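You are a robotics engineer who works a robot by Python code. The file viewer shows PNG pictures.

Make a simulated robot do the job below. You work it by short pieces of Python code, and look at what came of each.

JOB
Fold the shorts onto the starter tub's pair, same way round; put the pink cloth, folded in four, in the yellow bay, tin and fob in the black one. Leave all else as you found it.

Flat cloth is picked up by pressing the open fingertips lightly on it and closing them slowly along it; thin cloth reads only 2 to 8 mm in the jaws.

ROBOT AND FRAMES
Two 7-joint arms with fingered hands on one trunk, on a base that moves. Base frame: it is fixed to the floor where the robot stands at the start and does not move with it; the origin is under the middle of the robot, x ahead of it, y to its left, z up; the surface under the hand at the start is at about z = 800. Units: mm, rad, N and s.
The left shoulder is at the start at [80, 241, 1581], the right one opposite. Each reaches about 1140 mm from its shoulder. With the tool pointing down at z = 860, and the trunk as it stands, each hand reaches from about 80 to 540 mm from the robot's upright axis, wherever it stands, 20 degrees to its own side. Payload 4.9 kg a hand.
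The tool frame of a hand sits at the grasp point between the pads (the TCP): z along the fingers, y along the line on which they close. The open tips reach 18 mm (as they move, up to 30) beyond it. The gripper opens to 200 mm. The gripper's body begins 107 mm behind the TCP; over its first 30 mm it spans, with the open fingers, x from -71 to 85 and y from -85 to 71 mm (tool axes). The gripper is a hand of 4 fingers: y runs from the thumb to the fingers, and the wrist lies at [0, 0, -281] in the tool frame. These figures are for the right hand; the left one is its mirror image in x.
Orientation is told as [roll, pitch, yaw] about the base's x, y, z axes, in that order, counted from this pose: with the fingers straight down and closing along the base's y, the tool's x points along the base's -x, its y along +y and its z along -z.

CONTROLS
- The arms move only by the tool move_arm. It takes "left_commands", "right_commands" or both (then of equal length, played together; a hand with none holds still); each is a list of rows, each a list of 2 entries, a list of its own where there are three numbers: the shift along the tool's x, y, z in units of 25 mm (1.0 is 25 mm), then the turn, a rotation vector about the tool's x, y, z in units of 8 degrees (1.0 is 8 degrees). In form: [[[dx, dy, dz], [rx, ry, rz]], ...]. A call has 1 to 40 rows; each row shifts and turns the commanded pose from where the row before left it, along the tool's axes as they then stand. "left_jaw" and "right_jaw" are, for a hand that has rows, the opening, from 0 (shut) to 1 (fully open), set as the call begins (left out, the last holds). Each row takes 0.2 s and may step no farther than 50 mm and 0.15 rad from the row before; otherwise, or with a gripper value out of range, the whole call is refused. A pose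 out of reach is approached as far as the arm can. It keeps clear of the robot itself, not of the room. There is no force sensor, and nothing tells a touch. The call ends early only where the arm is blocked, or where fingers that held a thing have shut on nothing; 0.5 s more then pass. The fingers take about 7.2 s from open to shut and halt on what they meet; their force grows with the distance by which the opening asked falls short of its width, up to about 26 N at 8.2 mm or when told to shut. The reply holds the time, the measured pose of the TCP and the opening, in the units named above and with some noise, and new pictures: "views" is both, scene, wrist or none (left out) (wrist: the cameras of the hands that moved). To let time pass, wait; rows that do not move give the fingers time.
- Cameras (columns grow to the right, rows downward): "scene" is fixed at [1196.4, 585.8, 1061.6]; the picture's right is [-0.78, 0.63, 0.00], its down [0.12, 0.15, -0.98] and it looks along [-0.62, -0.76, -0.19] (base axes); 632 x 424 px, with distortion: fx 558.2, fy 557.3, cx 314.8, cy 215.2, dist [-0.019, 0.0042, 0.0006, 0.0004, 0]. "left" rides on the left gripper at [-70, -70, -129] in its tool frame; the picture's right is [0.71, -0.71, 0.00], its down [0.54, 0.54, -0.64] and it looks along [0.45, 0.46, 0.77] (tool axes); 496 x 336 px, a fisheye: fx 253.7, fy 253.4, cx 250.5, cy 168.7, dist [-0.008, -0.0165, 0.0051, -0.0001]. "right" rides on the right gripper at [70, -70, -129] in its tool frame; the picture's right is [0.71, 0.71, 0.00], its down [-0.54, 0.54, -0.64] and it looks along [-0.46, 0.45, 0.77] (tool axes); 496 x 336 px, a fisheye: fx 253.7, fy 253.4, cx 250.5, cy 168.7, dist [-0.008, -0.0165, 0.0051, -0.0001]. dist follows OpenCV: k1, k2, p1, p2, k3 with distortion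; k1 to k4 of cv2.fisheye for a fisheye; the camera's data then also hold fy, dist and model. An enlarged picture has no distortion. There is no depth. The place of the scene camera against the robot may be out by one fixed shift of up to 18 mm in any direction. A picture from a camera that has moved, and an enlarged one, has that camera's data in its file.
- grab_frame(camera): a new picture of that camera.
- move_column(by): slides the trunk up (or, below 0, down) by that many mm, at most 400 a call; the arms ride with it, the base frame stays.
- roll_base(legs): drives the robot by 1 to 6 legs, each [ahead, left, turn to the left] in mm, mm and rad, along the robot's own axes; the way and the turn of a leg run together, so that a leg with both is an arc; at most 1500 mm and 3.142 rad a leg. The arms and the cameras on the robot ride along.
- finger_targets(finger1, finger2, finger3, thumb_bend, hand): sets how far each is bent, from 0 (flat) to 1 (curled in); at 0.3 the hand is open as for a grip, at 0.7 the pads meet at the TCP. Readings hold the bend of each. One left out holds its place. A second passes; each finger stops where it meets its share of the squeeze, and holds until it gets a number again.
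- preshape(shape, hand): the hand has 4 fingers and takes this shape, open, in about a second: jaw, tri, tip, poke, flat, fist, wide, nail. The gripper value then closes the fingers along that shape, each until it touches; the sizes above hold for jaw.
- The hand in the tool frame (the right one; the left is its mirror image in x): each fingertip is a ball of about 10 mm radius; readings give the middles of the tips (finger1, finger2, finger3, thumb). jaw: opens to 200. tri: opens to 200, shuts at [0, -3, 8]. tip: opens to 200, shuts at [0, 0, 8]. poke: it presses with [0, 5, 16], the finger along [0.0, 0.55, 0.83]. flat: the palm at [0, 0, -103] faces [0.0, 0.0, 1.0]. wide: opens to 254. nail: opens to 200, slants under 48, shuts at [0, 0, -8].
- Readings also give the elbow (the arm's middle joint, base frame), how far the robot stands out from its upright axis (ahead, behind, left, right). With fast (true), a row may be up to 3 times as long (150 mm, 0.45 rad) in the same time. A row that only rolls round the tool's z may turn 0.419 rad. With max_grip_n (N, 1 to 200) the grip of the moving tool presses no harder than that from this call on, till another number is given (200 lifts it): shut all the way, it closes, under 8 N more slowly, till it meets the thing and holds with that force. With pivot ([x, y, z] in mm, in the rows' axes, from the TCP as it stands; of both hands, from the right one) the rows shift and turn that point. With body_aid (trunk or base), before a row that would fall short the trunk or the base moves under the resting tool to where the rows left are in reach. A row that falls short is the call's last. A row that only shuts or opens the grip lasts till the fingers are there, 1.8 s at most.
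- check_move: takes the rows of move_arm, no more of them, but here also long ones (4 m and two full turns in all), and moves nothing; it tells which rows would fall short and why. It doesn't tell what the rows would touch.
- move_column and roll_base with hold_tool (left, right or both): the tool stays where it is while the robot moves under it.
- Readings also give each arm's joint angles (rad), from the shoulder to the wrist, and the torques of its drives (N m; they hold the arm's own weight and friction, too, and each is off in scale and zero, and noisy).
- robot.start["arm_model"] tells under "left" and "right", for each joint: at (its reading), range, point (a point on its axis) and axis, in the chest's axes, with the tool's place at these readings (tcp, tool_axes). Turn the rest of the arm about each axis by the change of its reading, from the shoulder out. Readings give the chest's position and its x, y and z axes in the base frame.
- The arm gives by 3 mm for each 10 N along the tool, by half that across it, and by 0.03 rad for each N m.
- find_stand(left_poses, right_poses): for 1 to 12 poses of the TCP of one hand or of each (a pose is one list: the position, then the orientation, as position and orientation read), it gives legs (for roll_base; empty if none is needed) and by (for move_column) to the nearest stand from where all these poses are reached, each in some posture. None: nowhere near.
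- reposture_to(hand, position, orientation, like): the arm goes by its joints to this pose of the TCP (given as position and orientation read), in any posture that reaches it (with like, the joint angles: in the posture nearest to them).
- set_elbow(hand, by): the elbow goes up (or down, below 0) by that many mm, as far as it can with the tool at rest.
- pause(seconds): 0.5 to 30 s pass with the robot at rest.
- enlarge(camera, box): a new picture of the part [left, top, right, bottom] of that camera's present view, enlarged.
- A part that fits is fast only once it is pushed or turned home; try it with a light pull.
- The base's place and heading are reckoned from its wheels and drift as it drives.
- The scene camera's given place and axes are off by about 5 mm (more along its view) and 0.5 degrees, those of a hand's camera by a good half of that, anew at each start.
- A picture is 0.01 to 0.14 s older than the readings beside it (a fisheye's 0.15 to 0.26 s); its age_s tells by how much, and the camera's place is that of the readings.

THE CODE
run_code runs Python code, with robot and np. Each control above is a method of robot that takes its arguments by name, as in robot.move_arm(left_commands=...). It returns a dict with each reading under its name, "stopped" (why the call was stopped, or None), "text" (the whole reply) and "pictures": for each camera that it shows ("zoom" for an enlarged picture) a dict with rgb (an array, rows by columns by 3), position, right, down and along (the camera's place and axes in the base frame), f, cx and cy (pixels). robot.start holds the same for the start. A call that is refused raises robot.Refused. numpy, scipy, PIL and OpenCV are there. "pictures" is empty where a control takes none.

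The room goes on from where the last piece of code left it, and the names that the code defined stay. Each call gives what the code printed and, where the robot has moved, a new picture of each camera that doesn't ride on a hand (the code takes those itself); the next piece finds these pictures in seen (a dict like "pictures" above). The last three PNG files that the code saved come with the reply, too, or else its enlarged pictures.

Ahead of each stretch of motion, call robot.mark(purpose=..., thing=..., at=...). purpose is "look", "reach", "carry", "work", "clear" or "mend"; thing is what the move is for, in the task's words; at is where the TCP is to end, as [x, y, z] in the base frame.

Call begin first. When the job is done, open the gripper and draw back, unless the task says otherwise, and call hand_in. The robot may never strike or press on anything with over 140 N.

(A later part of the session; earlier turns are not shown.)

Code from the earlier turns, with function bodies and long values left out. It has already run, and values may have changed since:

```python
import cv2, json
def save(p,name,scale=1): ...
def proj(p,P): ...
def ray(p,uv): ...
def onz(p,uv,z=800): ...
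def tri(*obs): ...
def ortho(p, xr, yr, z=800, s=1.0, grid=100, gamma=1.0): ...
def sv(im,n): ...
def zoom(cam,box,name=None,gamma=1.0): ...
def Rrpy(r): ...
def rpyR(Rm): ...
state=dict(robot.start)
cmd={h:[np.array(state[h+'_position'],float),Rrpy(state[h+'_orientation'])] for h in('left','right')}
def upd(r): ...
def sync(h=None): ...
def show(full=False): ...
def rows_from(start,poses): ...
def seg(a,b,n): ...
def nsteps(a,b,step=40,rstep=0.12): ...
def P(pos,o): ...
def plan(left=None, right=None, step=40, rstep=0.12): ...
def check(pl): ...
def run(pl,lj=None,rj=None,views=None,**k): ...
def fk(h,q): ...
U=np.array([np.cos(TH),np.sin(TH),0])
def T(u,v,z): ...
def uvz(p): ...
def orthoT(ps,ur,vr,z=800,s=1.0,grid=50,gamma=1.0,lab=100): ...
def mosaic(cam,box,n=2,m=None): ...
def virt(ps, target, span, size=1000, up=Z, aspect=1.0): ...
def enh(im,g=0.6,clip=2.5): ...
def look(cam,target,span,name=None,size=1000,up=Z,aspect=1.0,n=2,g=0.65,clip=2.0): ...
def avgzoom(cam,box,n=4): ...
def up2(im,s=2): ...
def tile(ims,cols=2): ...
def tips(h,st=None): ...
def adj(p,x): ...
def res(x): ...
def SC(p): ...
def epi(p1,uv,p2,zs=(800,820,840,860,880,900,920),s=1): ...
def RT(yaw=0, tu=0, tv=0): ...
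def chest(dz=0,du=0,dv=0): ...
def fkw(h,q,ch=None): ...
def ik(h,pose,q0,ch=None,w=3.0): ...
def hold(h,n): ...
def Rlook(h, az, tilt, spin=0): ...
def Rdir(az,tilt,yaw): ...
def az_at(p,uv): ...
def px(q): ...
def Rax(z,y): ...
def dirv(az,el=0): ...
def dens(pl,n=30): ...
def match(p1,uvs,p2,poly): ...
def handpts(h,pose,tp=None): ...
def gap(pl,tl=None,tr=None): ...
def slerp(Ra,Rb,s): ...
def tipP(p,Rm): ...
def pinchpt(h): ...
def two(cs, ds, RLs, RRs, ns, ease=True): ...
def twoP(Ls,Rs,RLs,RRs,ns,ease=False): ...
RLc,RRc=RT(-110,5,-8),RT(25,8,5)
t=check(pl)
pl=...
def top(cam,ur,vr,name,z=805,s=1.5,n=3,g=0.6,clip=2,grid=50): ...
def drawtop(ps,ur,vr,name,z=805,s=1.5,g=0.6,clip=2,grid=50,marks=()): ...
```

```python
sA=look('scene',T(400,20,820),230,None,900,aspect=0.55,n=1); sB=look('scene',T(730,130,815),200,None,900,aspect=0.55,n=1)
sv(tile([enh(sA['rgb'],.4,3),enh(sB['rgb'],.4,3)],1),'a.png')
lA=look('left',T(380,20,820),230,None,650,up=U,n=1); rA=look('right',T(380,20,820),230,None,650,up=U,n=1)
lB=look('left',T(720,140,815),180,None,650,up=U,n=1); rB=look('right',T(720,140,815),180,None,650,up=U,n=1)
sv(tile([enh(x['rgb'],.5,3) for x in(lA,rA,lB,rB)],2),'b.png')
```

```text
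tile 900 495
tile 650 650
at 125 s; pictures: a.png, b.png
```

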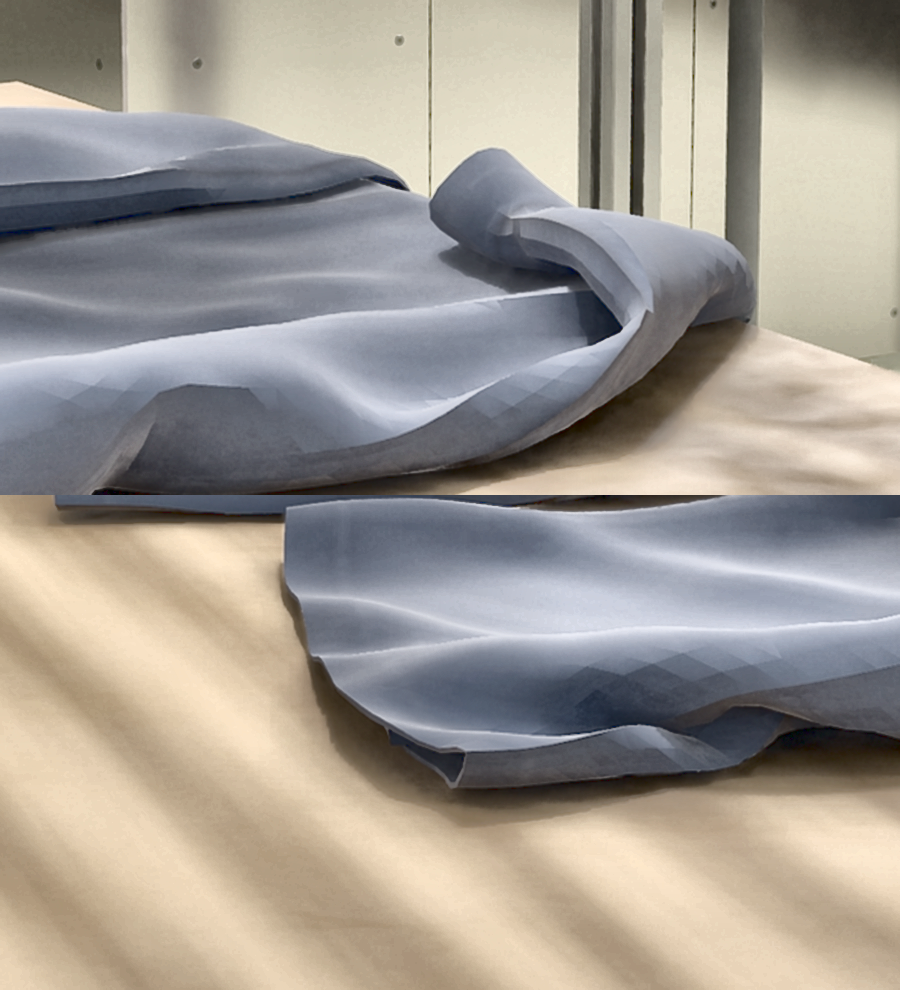

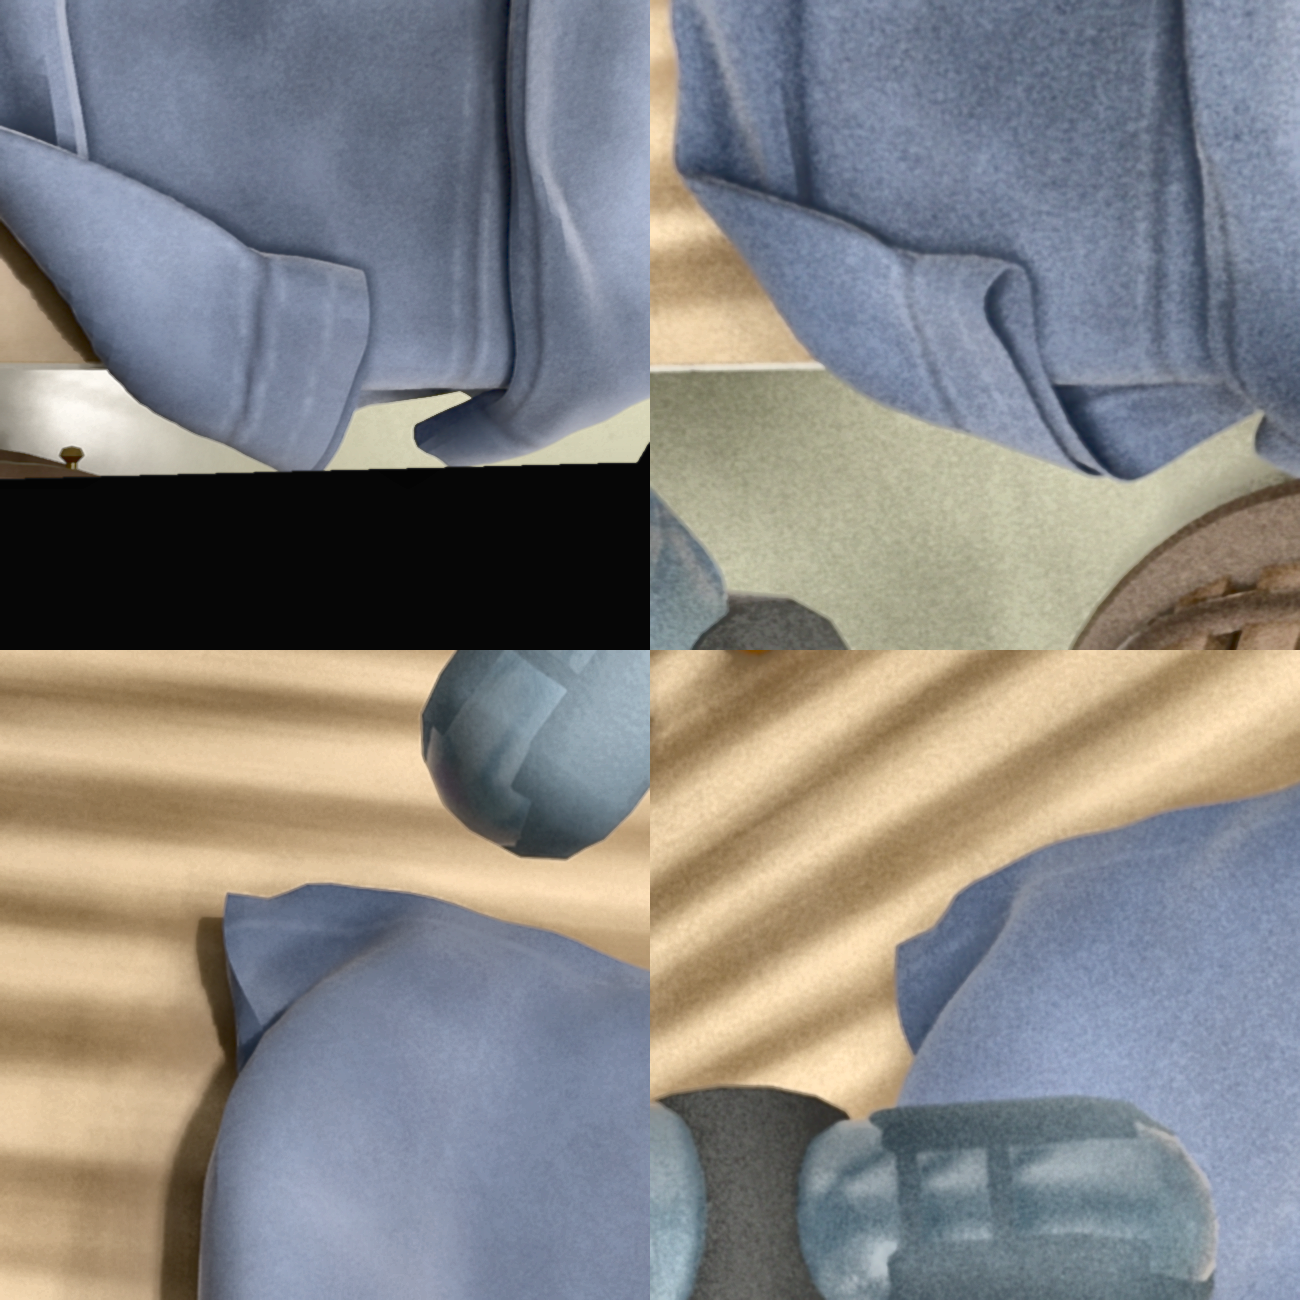

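```python
for nm,o in(('W2',((lA,(365,272)),(rA,(372,268)),(SC(sA),(432,205)))),('band',((lA,(262,253)),(rA,(255,252)),(SC(sA),(512,218)))),('H2',((lB,(228,243)),(rB,(245,297)),(SC(sB),(465,257)))),('H2b',((lB,(238,415)),(rB,(265,405)))),('W2top',((rA,(340,300)),(SC(sA),(495,150)))),('foldend',((lA,(0,128)),(rA,(30,170))))):
    X,r_=tri(*o); print(nm,uvz(X),r_)
print([tuple(uvz(onz(lA,uv,z)).tolist()) for uv,z in(((368,330),835),((355,410),828),((320,470),822),((415,435),790))])
```

```text
W2 [399.8   2.3 817.3] [0.6 0.3 0.7]
band [405.6  46.5 824.1] [1.7 1.7 0.9]
H2 [743.  169.7 816.1] [2.9 1.4 1.8]
H2b [697.5 162.4 811. ] [7.1 7.1]
W2top [386.6   7.5 831.2] [1.6 1.6]
foldend [438.4 138.  846.9] [3. 3.]
[(377.8, 10.5, 835.0), (350.1, 12.1, 828.0), (329.1, 22.8, 822.0), (339.0, -32.3, 790.0)]
at 125 s; pictures: none, as the robot has not moved
```

```python
ql=state['left_joint angles']; qr=state['right_joint angles']
for dz in(-250,-330,-400):
    ch=chest(dz); print('dz',dz)
    for h,pos,Rm in(('left',(728,160,819),RT(-193)),('left',(775,280,900),RT(-193)),('left',(820,-40,830),RT(-180,8,0)),('left',(810,100,1080),RT(-180,8,0)),('right',(394,67,827),RT(51)),('right',(400,180,900),RT(51)),('right',(380,40,830),RT(0)),('right',(380,100,1020),RT(0))):
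        print('  ',h,pos,*ik(h,P(T(*pos),Rm),[1,.9,-1.6,1.6,.9,-1.5,-0.6 if h=='left' else -1],ch))
```

```text
dz -250
   left (728, 160, 819) [ 0.45  0.91 -1.57  1.1   0.96 -1.29 -1.06] 0.1 [ 416.8  398.6 1235.2]
   left (775, 280, 900) [ 0.61  1.01 -1.52  1.14  1.03 -1.39 -1.23] 0.0 [ 416.4  466.5 1274.2]
   left (820, -40, 830) [-0.31  1.07 -1.49  0.22  1.28 -0.98 -0.97] 4.5 [ 444.3  121.6 1301.3]
   left (810, 100, 1080) [ 0.39  1.2  -1.43  1.32  1.07 -1.53 -0.67] 0.0 [ 485.8  401.3 1355.3]
   right (394, 67, 827) [ 0.7   0.64 -2.    1.87  0.57 -1.57 -1.07] 0.0 [ 296.6 -334.9 1142.5]
   right (400, 180, 900) [ 0.25  0.73 -1.71  1.81  0.73 -1.66 -0.88] 0.0 [ 375.  -234.2 1175. ]
   right (380, 40, 830) [ 0.8   0.67 -2.1   1.94  0.57 -1.56 -0.17] 0.0 [ 288.4 -362.8 1149.2]
   right (380, 100, 1020) [ 0.45  0.8  -1.71  2.18  0.85 -1.89  0.08] 0.0 [ 382.7 -301.6 1196.4]
dz -330
   left (728, 160, 819) [ 0.52  0.97 -1.54  1.29  0.98 -1.44 -0.99] 0.0 [ 422.3  429.5 1177.5]
   left (775, 280, 900) [ 0.66  1.08 -1.48  1.29  1.07 -1.52 -1.17] 0.0 [ 420.2  491.1 1221.7]
   left (820, -40, 830) [-0.06  1.12 -1.49  0.71  1.1  -1.19 -0.73] 0.2 [ 481.7  216.3 1238.6]
   left (810, 100, 1080) [ 0.39  1.29 -1.37  1.38  1.14 -1.62 -0.64] 0.0 [ 496.9  408.6 1315.6]
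   right (394, 67, 827) [ 0.67  0.7  -1.92  2.03  0.66 -1.72 -1.01] 0.0 [ 320.7 -340.5 1080. ]
   right (400, 180, 900) [ 0.22  0.84 -1.65  1.94  0.86 -1.76 -0.79] 0.0 [ 411.9 -231.8 1131.1]
   right (380, 40, 830) [ 0.77  0.71 -2.    2.1   0.65 -1.72 -0.12] 0.0 [ 306.6 -367.4 1082.5]
   right (380, 100, 1020) [ 0.36  0.95 -1.58  2.26  1.06 -1.94  0.23] 0.0 [ 433.8 -290.4 1171. ]
dz -400
   left (728, 160, 819) [ 0.55  1.03 -1.51  1.41  1.03 -1.54 -0.94] 0.0 [ 431.2  448.1 1132.3]
   left (775, 280, 900) [ 0.68  1.14 -1.43  1.38  1.12 -1.62 -1.13] 0.0 [ 427.1  506.  1180.3]
   left (820, -40, 830) [ 0.02  1.17 -1.47  0.9   1.08 -1.32 -0.66] 0.1 [ 496.   249.9 1191.5]
   left (810, 100, 1080) [ 0.39  1.38 -1.33  1.39  1.22 -1.69 -0.63] 0.0 [ 505.3  410.1 1284.6]
   right (394, 67, 827) [ 0.61  0.76 -1.81  2.15  0.77 -1.83 -0.93] 0.0 [ 350.  -338.5 1031.2]
   right (400, 180, 900) [ 0.18  0.95 -1.58  2.02  1.   -1.82 -0.69] 0.0 [ 445.  -224.9 1101.6]
   right (380, 40, 830) [ 0.71  0.75 -1.88  2.22  0.75 -1.85 -0.06] 0.0 [ 329.5 -363.1 1026.4]
   right (380, 100, 1020) [ 0.3   1.1  -1.47  2.3   1.26 -1.94  0.34] 0.0 [ 473.6 -279.5 1161.6]
at 125 s; pictures: none, as the robot has not moved
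```

```python
robot.mark(purpose='reach',thing='shorts',at=list(T(728,160,819)))
r=upd(robot.move_column(by=-350,hold_tool='both')); sync(); show()
RLd,RRd=RT(-193),RT(51)
pl=plan(left=[P(T(650,185,1010),RT(-175)),P(T(728,160,905),RLd)],right=[P(T(415,-60,1020),RT(25)),P(T(392,68,915),RRd)],step=28); t=check(pl); print(t[:100],min(gap(pl)))
if t.startswith('every') and min(gap(pl))>15:
    r=run(pl,lj=0.25,rj=0.27); show(True)
    tL=top('left',(640,800),(60,240),None,n=1); tR=top('right',(300,480),(-20,200),None,n=1)
    a_=drawtop(tL,(640,800),(60,240),None,z=814,s=4,marks=[(720,126),(736,194)]); b_=drawtop(tR,(300,480),(-20,200),None,z=825,s=4,marks=[(421,46),(363,91)])
    sv(a_,'a.png'); sv(b_,'b.png')
```

```text
left [505.0, 49.4, 1099.8] [0.124, 0.0, -2.637] w 58.0 err [0. 0. 0.] q [0.969, 1.501, -1.639, 2.466, 1.389, -1.489, 0.726] elb [532.0, 494.0, 1379.0]
right [371.2, -306.3, 1119.8] [0.0, -0.091, -0.281] w 56.9 err [0. 0. 0.] q [1.107, 1.114, -1.408, 2.552, 1.328, -2.012, -0.251] elb [132.0, -607.0, 1221.0]
t 130.6 base [12.0, 40.7, -0.291] chest [18.7, 36.1, 1412.7] stopped None
every row is in reach
left fingertips at the last pose, as now bent (base frame): [[616.0, 19.0, 917 54
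left [744.1, -52.5, 904.6] [-0.004, 0.004, 2.625] w 49.9 err [ 0.5 -0.4 -0.4] q [0.548, 1.361, -1.831, 1.499, 1.363, -1.3, -0.789] elb [590.0, 318.0, 1307.0]
   tips [[-146.0, -0.1, -12.8], [0.7, 35.4, 7.8], [146.4, 0.1, -13.1], [-0.3, -34.9, 7.4]] tq [0.6, 34.22, 12.11, 1.0, 0.33, 0.2, 0.03]
right [395.5, -45.3, 914.7] [0.003, 0.0, 0.599] w 53.8 err [ 0.2  0.1 -0.3] q [0.438, 1.166, -1.911, 2.217, 1.045, -1.562, -0.607] elb [350.0, -457.0, 1222.0]
   tips [[145.7, -0.5, -14.0], [-0.1, 35.9, 7.9], [-146.4, -0.3, -12.5], [1.2, -36.7, 8.5]] tq [-0.58, 21.23, 10.89, 8.78, -0.15, -0.13, 0.03]
t 134.5 base [12.0, 40.7, -0.291] chest [20.8, 36.3, 1410.1] stopped None
at 135 s; pictures: scene, a.png, b.png
```

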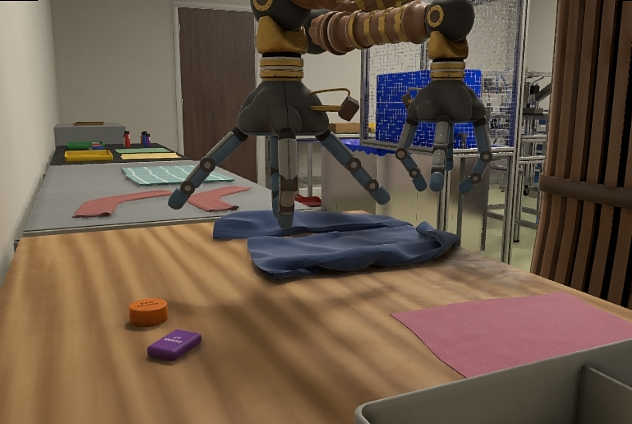

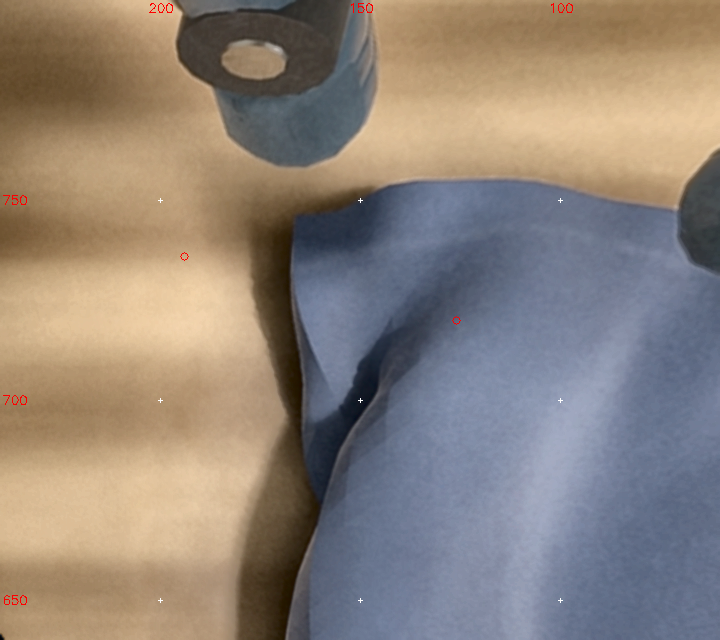

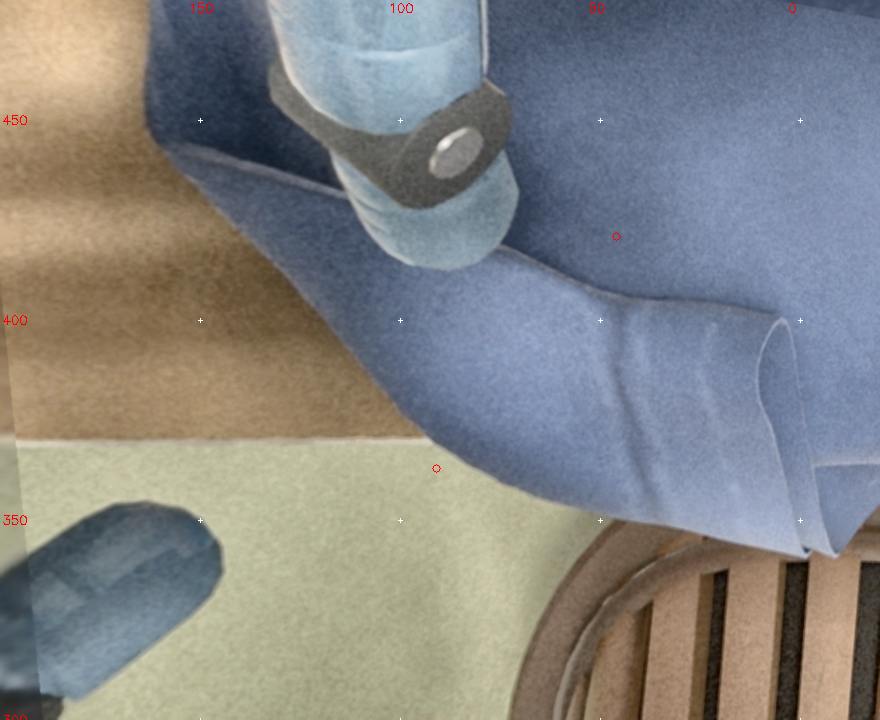

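```python
RRd=RT(56)
pl=plan(left=[P(T(726,158,845),RLd),P(T(726,158,820),RLd)],right=[P(T(389,68,853),RRd),P(T(389,68,828),RRd)],step=[20,9])
r=run(pl,rj=0.31); show()
s0=look('scene',T(560,100,830),480,'a.png',1100,aspect=0.4,n=2,g=0.45)
n=9
pl={'left':seg(tuple(cmd['left']),P(T(727,160,820),RLd),n),'right':seg(tuple(cmd['right']),P(T(370,82,828),RRd),n)}
for h in pl: pl[h]+=[pl[h][-1]]*3
r=run(pl,lj=0,rj=0); show(True)
l1=look('left',state['left_position'],160,None,600,up=U,n=1); g1=look('right',state['right_position'],200,None,600,up=U,n=1)
sv(tile([enh(l1['rgb'],.5,2),enh(g1['rgb'],.5,2)]),'b.png')
s1=look('scene',T(560,100,830),480,'c.png',1100,aspect=0.4,n=2,g=0.45)
```

```text
left [741.2, -55.0, 821.5] [0.003, 0.0, 2.625] w 50.4 err [ 0.1 -1.6  1.5] q [0.508, 1.253, -1.887, 1.37, 1.304, -1.206, -0.836] elb [579.0, 298.0, 1261.0]
right [392.6, -45.0, 828.0] [-0.003, 0.0, 0.686] w 62.1 err [ 0.2 -0.4  0. ] q [0.429, 1.108, -2.061, 2.089, 0.916, -1.428, -0.721] elb [340.0, -447.0, 1195.0]
t 136.5 base [12.0, 40.7, -0.291] chest [19.9, 36.3, 1412.1] stopped None
left [743.0, -53.1, 820.0] [0.0, 0.0, 2.625] w 7.3 err [ 0.4 -1.3  0. ] q [0.506, 1.253, -1.888, 1.365, 1.3, -1.206, -0.838] elb [579.0, 298.0, 1260.0]
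   tips [[-126.8, 0.6, 0.8], [0.4, 17.4, 5.5], [126.2, -0.1, 0.9], [0.3, -1.7, 7.0]] tq [1.03, 32.29, 10.59, 1.03, 0.12, -0.01, 0.06]
right [378.7, -26.5, 828.1] [0.0, 0.004, 0.686] w 0.0 err [ 0.6 -0.7  0.1] q [0.393, 1.084, -2.054, 2.096, 0.906, -1.452, -0.679] elb [344.0, -432.0, 1186.0]
   tips [[134.2, -0.8, -3.7], [-0.5, 4.3, 10.7], [-135.6, 0.2, -4.4], [-0.1, -10.2, 12.5]] tq [-0.96, 20.01, 11.29, 11.91, -0.43, -0.22, -0.06]
t 139.4 base [12.0, 40.7, -0.291] chest [20.0, 36.3, 1412.0] stopped None
tile 600 600
at 141 s; pictures: scene, a.png, b.png, c.png
```

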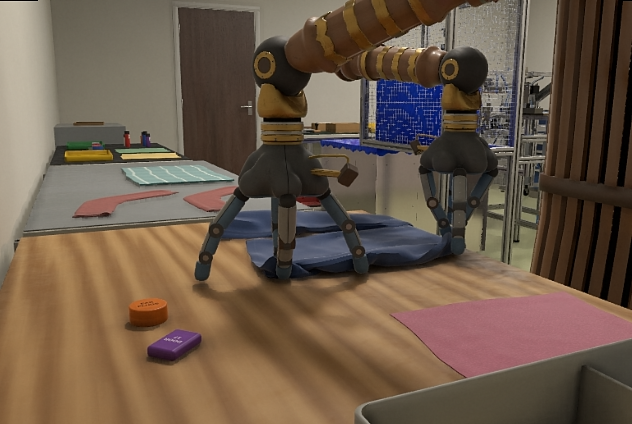

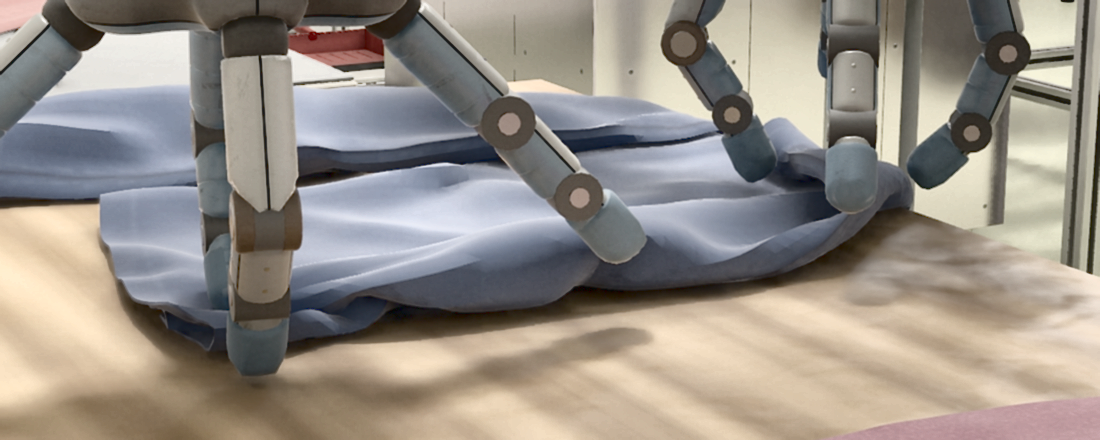

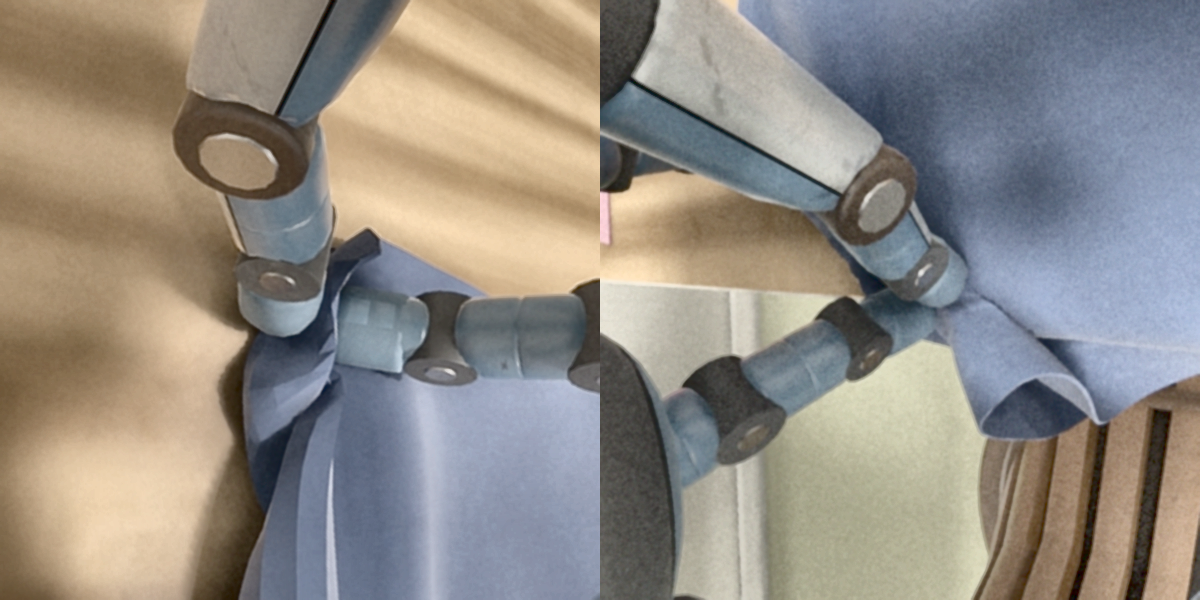

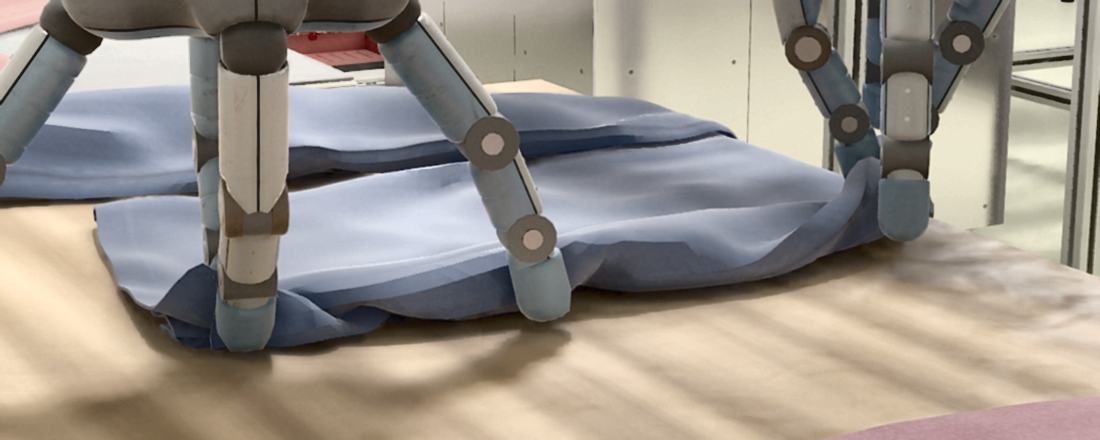

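```python
robot.mark(purpose='work',thing='shorts',at=list(T(735,195,870)))
pl=plan(left=[P(T(735,195,865),RLd)],right=[P(T(374,108,873),RRd)],step=12)
r=run(pl); show(True)
l1=look('left',state['left_position'],260,None,600,up=U,n=1); g1=look('right',state['right_position'],260,None,600,up=U,n=1)
sv(tile([enh(l1['rgb'],.5,2),enh(g1['rgb'],.5,2)]),'b.png')
s1=look('scene',T(560,130,840),520,'c.png',1100,aspect=0.45,n=2,g=0.45)
```

```text
left [760.7, -20.8, 864.6] [0.0, 0.0, 2.625] w 7.3 err [ 0.5 -0.3 -0.4] q [0.579, 1.318, -1.868, 1.435, 1.344, -1.248, -0.867] elb [583.0, 331.0, 1288.0]
   tips [[-116.1, 0.0, 6.6], [0.4, 17.4, 5.5], [114.7, -0.1, 6.2], [-0.8, -3.5, 7.1]] tq [0.55, 33.49, 12.19, 0.08, 0.11, 0.17, -0.07]
right [389.6, -1.9, 873.0] [-0.004, 0.0, 0.688] w 0.0 err [0.3 0.1 0. ] q [0.328, 1.108, -1.95, 2.122, 0.979, -1.525, -0.649] elb [365.0, -413.0, 1198.0]
   tips [[115.1, -0.1, 6.4], [-0.6, 3.4, 10.4], [-116.1, 0.1, 6.9], [-0.1, -10.2, 12.5]] tq [0.4, 20.87, 10.75, 9.04, -0.13, -0.11, 0.05]
t 142.9 base [12.0, 40.7, -0.291] chest [20.7, 37.1, 1411.1] stopped None
tile 600 600
at 144 s; pictures: scene, b.png, c.png
```

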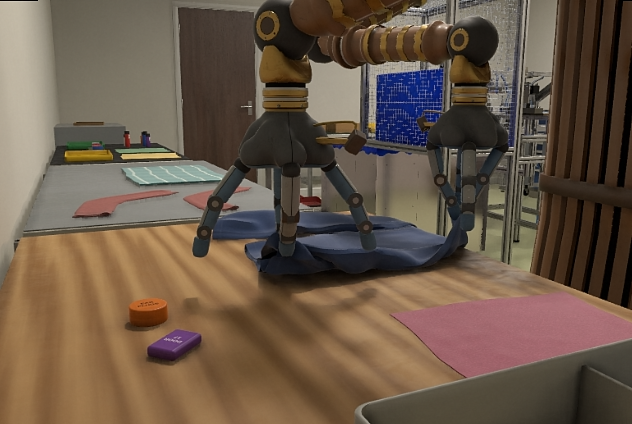

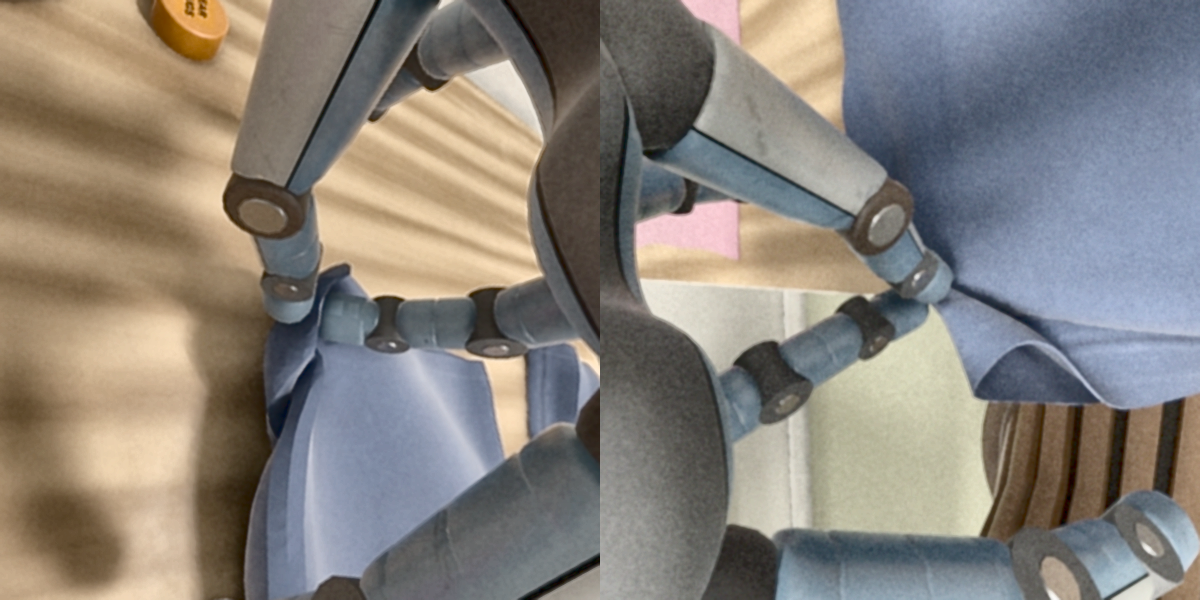

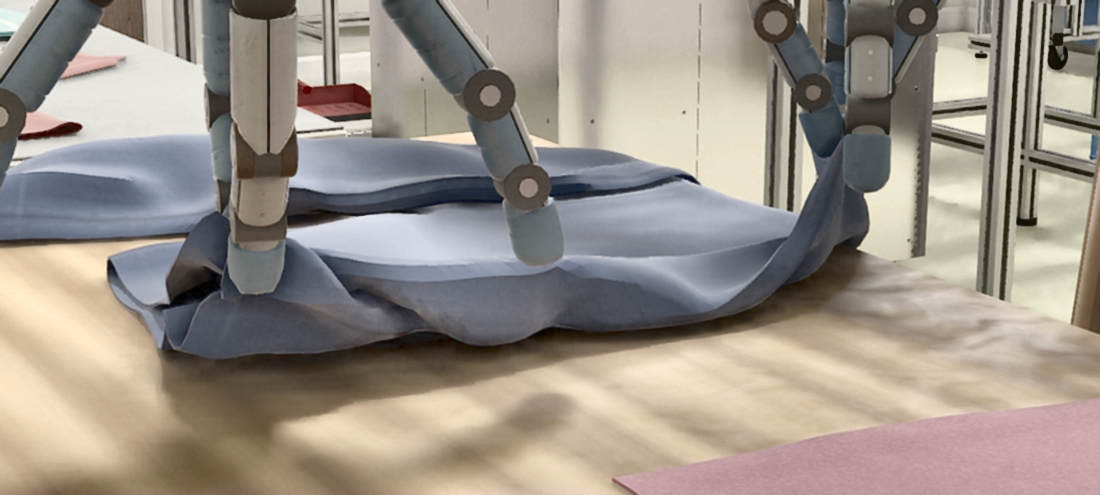

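```python
robot.mark(purpose='work',thing='shorts',at=list(T(800,258,862)))
pl=plan(left=[P(T(800,258,862),RT(-200))],right=[P(T(425,208,866),RT(30))],step=12); t=check(pl); print(t[:60],min(gap(pl)))
r=run(pl); show(True)
tL=top('left',(280,900),(-320,380),'a.png',n=2); tR=top('right',(280,900),(-320,380),'b.png',n=2)
s1=look('scene',T(600,200,830),560,'c.png',1100,aspect=0.5,n=2,g=0.45)
```

```text
every row is in reach
left fingertips at the last pose, as n 142
left [840.7, 20.9, 861.5] [0.002, 0.002, 2.508] w 7.3 err [ 0.4 -0.7 -0.5] q [0.559, 1.314, -1.833, 1.19, 1.414, -1.232, -1.222] elb [584.0, 322.0, 1287.0]
   tips [[-116.1, 0.0, 6.6], [0.4, 17.4, 5.5], [114.7, -0.1, 6.2], [0.3, -2.5, 7.2]] tq [0.4, 36.27, 10.98, -0.58, -0.02, 0.43, -0.01]
right [467.8, 79.8, 865.6] [0.0, 0.0, 0.237] w 0.0 err [ 1.4  0.3 -0.4] q [0.115, 1.021, -1.733, 1.827, 0.993, -1.569, -0.339] elb [385.0, -327.0, 1172.0]
   tips [[115.1, -0.1, 6.4], [-1.4, 3.0, 10.3], [-116.1, 0.1, 6.9], [-0.1, -10.2, 12.5]] tq [0.57, 23.86, 11.37, 9.15, -0.24, 0.01, 0.05]
t 146.1 base [12.0, 40.7, -0.291] chest [21.3, 37.4, 1410.9] stopped None
at 146 s; pictures: scene, a.png, b.png, c.png
```

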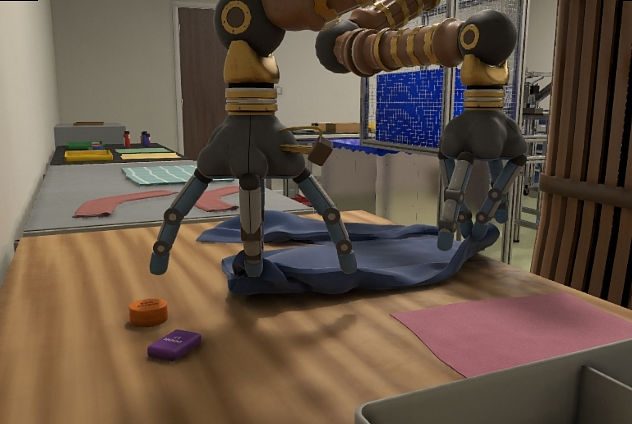

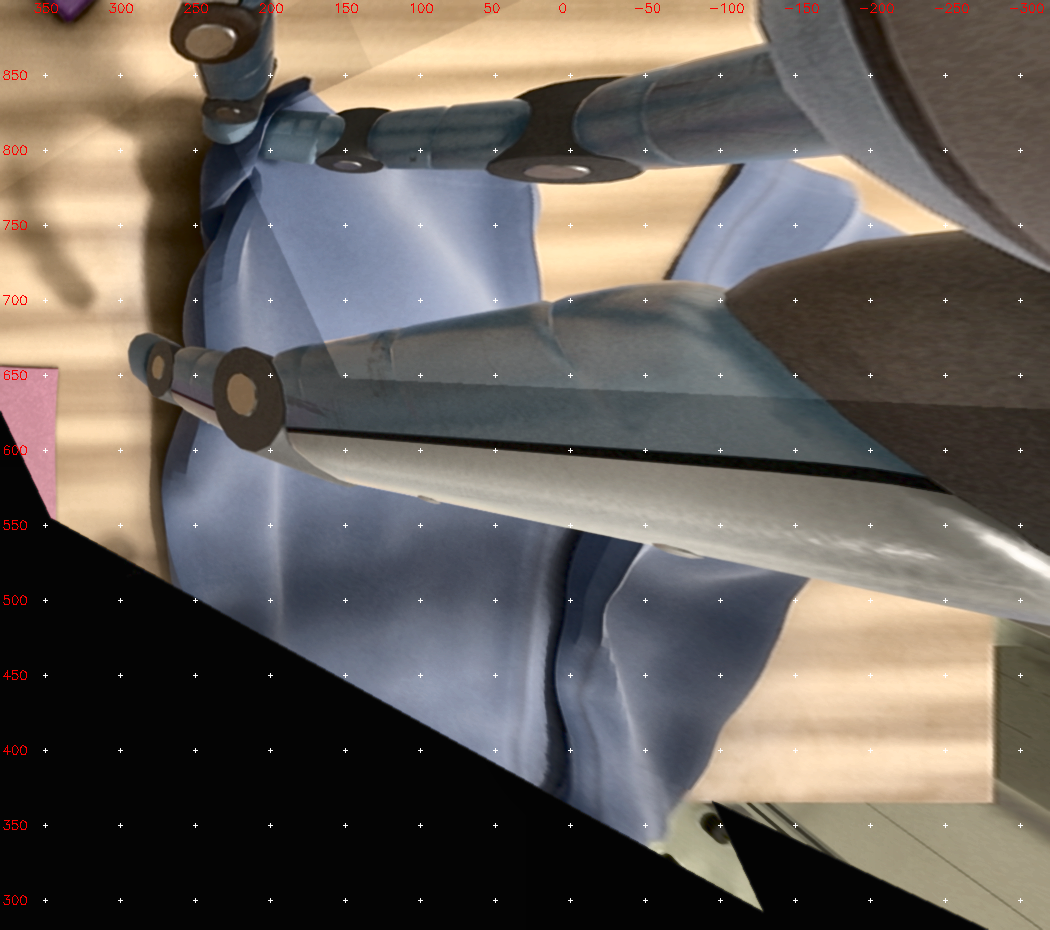

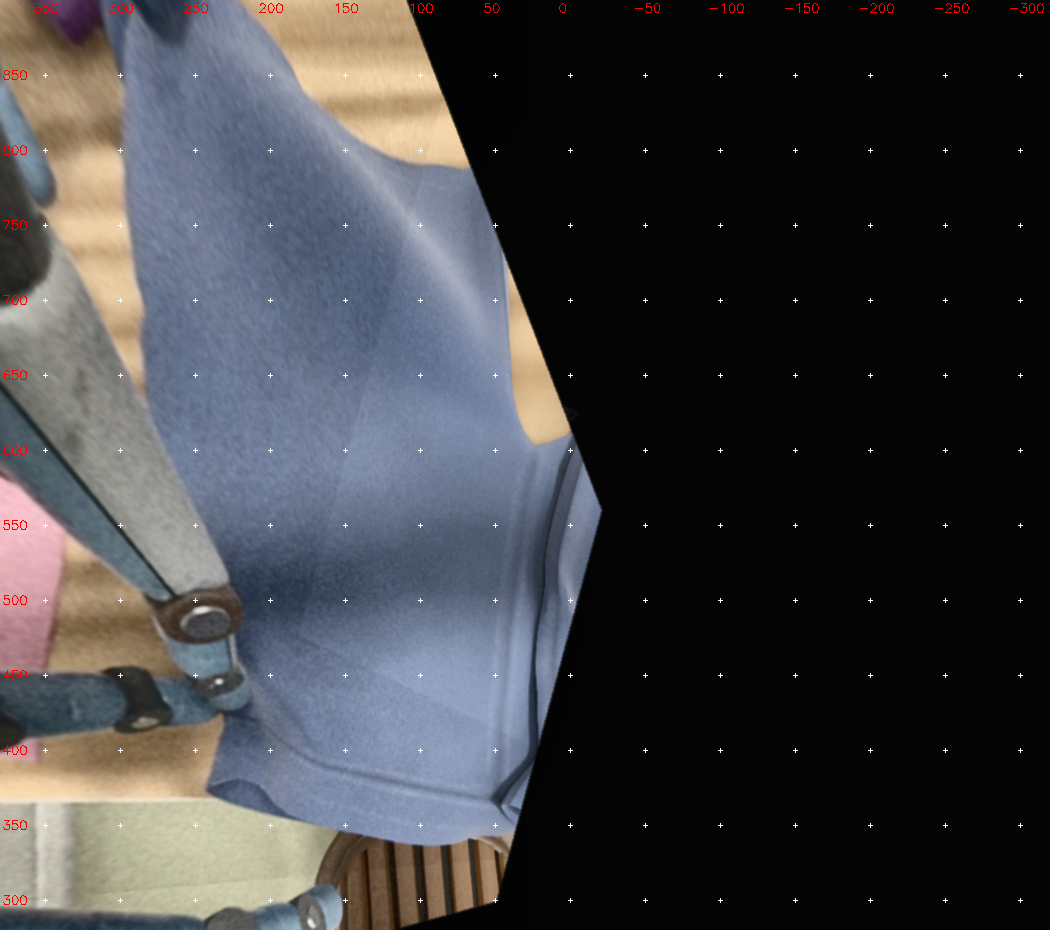

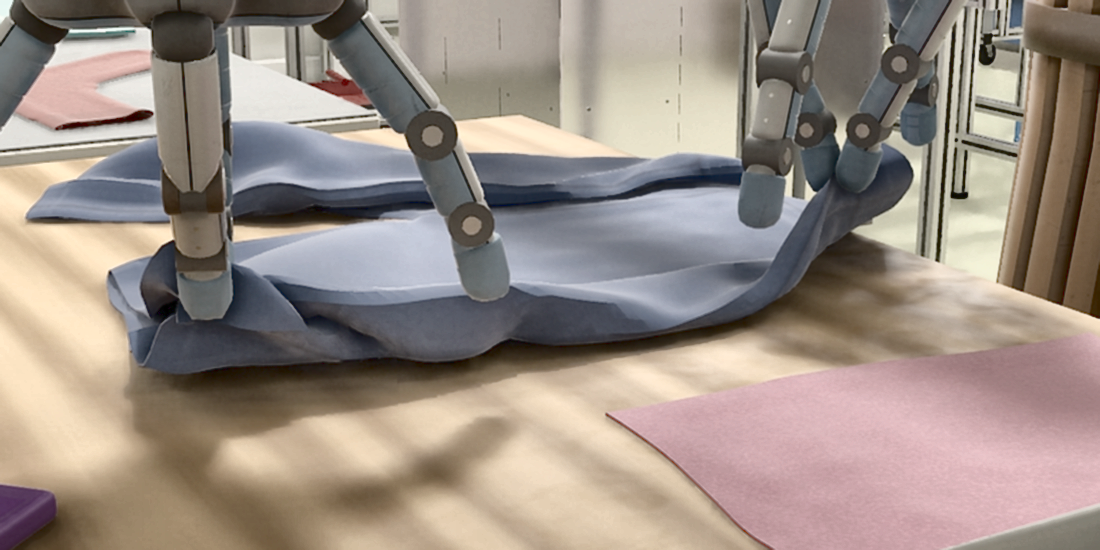

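```python
pl=plan(left=[P(T(800,266,853),RT(-200))],right=[P(T(421,222,842),RT(25))],step=8)
r=run(pl)
robot.mark(purpose='clear',thing='shorts',at=list(T(780,200,1000)))
r=run({'left':[tuple(cmd['left'])]*6,'right':[tuple(cmd['right'])]*6},lj=0.27,rj=0.27)
s1=look('scene',T(600,200,830),560,'c.png',1100,aspect=0.5,n=2,g=0.45)
robot.mark(purpose='reach',thing='shorts',at=list(T(800,-120,825)))
pl=plan(left=[P(T(798,255,925),RT(-198)),P(T(760,120,1050),RT(-185))],right=[P(T(418,212,915),RT(22)),P(T(385,10,1050),RT(0))],step=[20,30]); t=check(pl); print(t[:60],min(gap(pl)))
r=run(pl); show()
tL=top('left',(280,920),(-320,380),'a.png',n=3); tR=top('right',(280,920),(-320,380),'b.png',n=3)
s1=look('scene',T(600,100,830),620,'c.png',1200,aspect=0.45,n=2,g=0.45)
```

```text
every row is in reach
left fingertips at the last pose, as n 84
left [761.7, -100.5, 1050.0] [-0.002, 0.004, 2.768] w 53.0 err [-1.3 -1.   0. ] q [0.469, 1.538, -1.702, 1.478, 1.541, -1.435, -0.639] elb [606.0, 285.0, 1390.0]
right [371.9, -99.4, 1049.5] [0.0, 0.002, -0.286] w 53.3 err [-0.3 -0.3 -0.5] q [0.553, 1.285, -1.677, 2.445, 1.302, -1.724, 0.312] elb [337.0, -508.0, 1280.0]
t 154.3 base [12.0, 40.7, -0.291] chest [20.7, 35.8, 1410.9] stopped None
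at 154 s; pictures: scene, a.png, b.png, c.png
```

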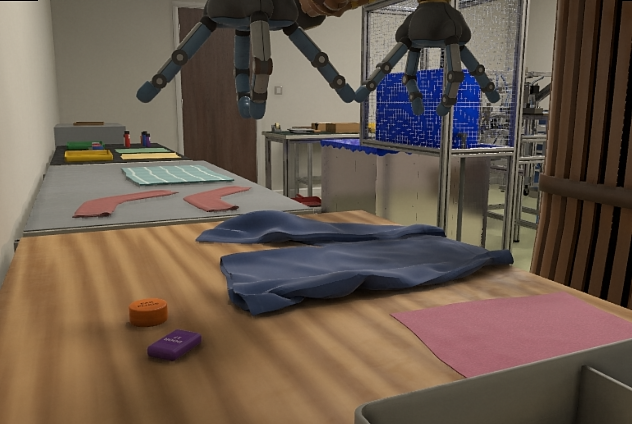

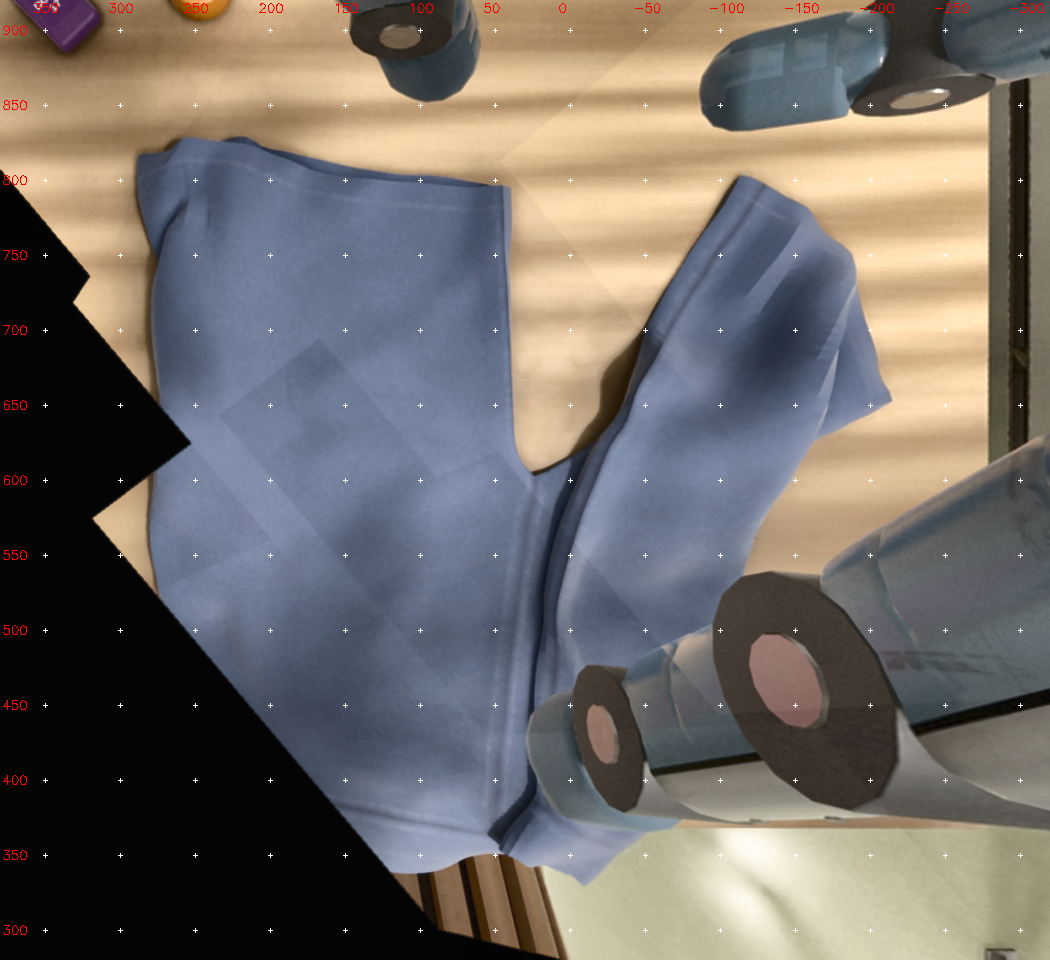

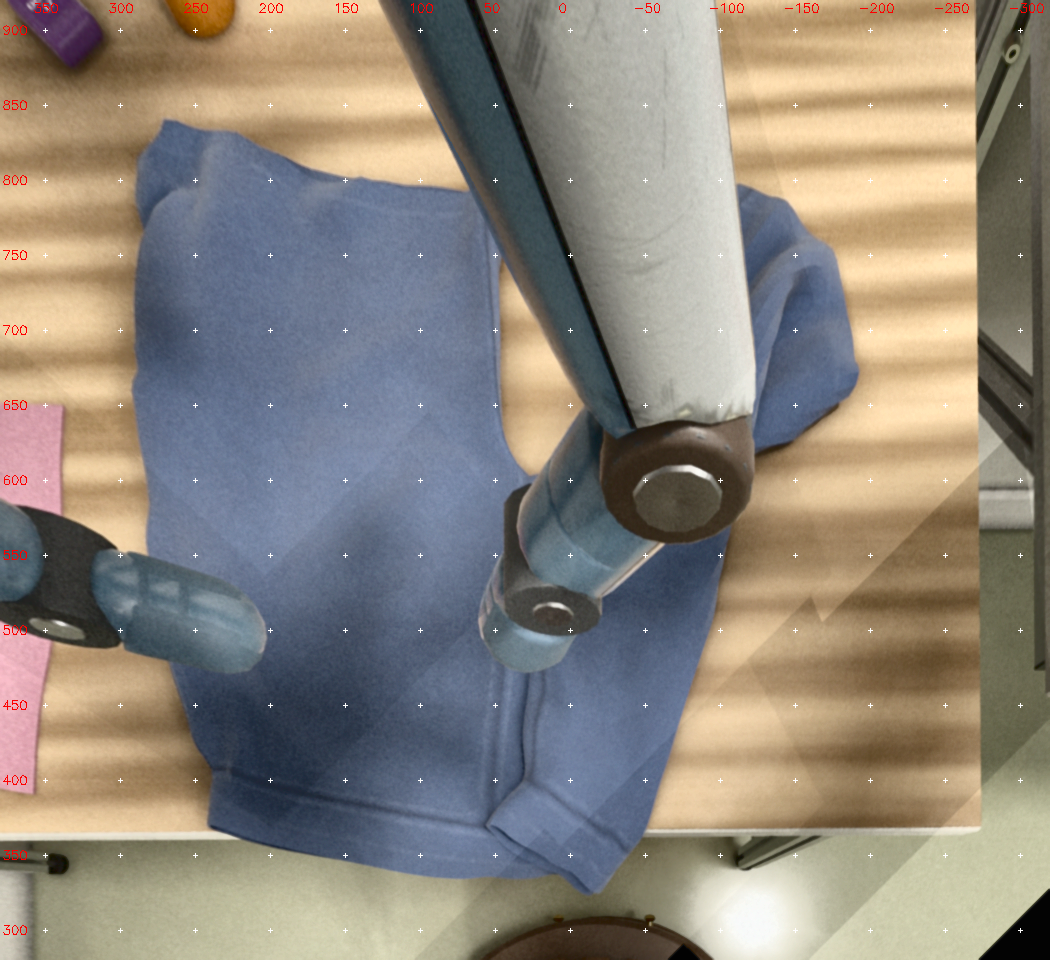

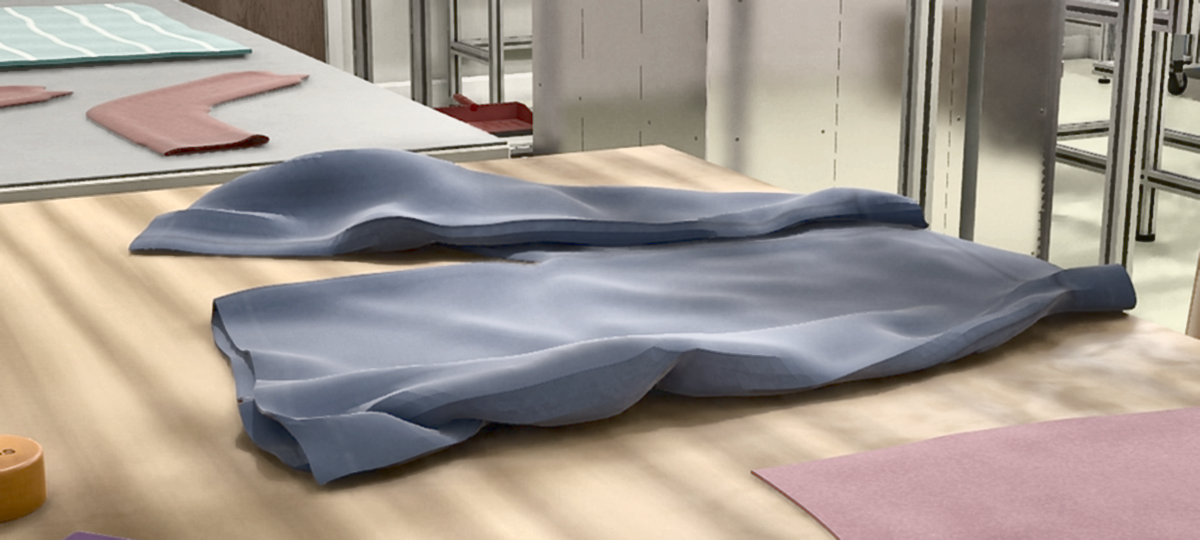

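```python
sA=look('scene',T(385,20,815),170,None,900,aspect=0.5,n=1); sB=look('scene',T(750,-100,815),220,None,900,aspect=0.5,n=1)
sv(tile([enh(sA['rgb'],.4,3),enh(sB['rgb'],.4,3)],1),'a.png')
lA=look('left',T(375,10,815),150,None,650,up=U,n=1); rA=look('right',T(375,10,815),170,None,650,up=U,n=1)
lB=look('left',T(750,-120,815),200,None,650,up=U,n=1); rB=look('right',T(720,-140,815),200,None,650,up=U,n=1)
sv(tile([enh(x['rgb'],.5,3) for x in(lA,rA,lB,rB)],2),'b.png')
```

```text
tile 900 450
tile 650 650
at 154 s; pictures: a.png, b.png
```

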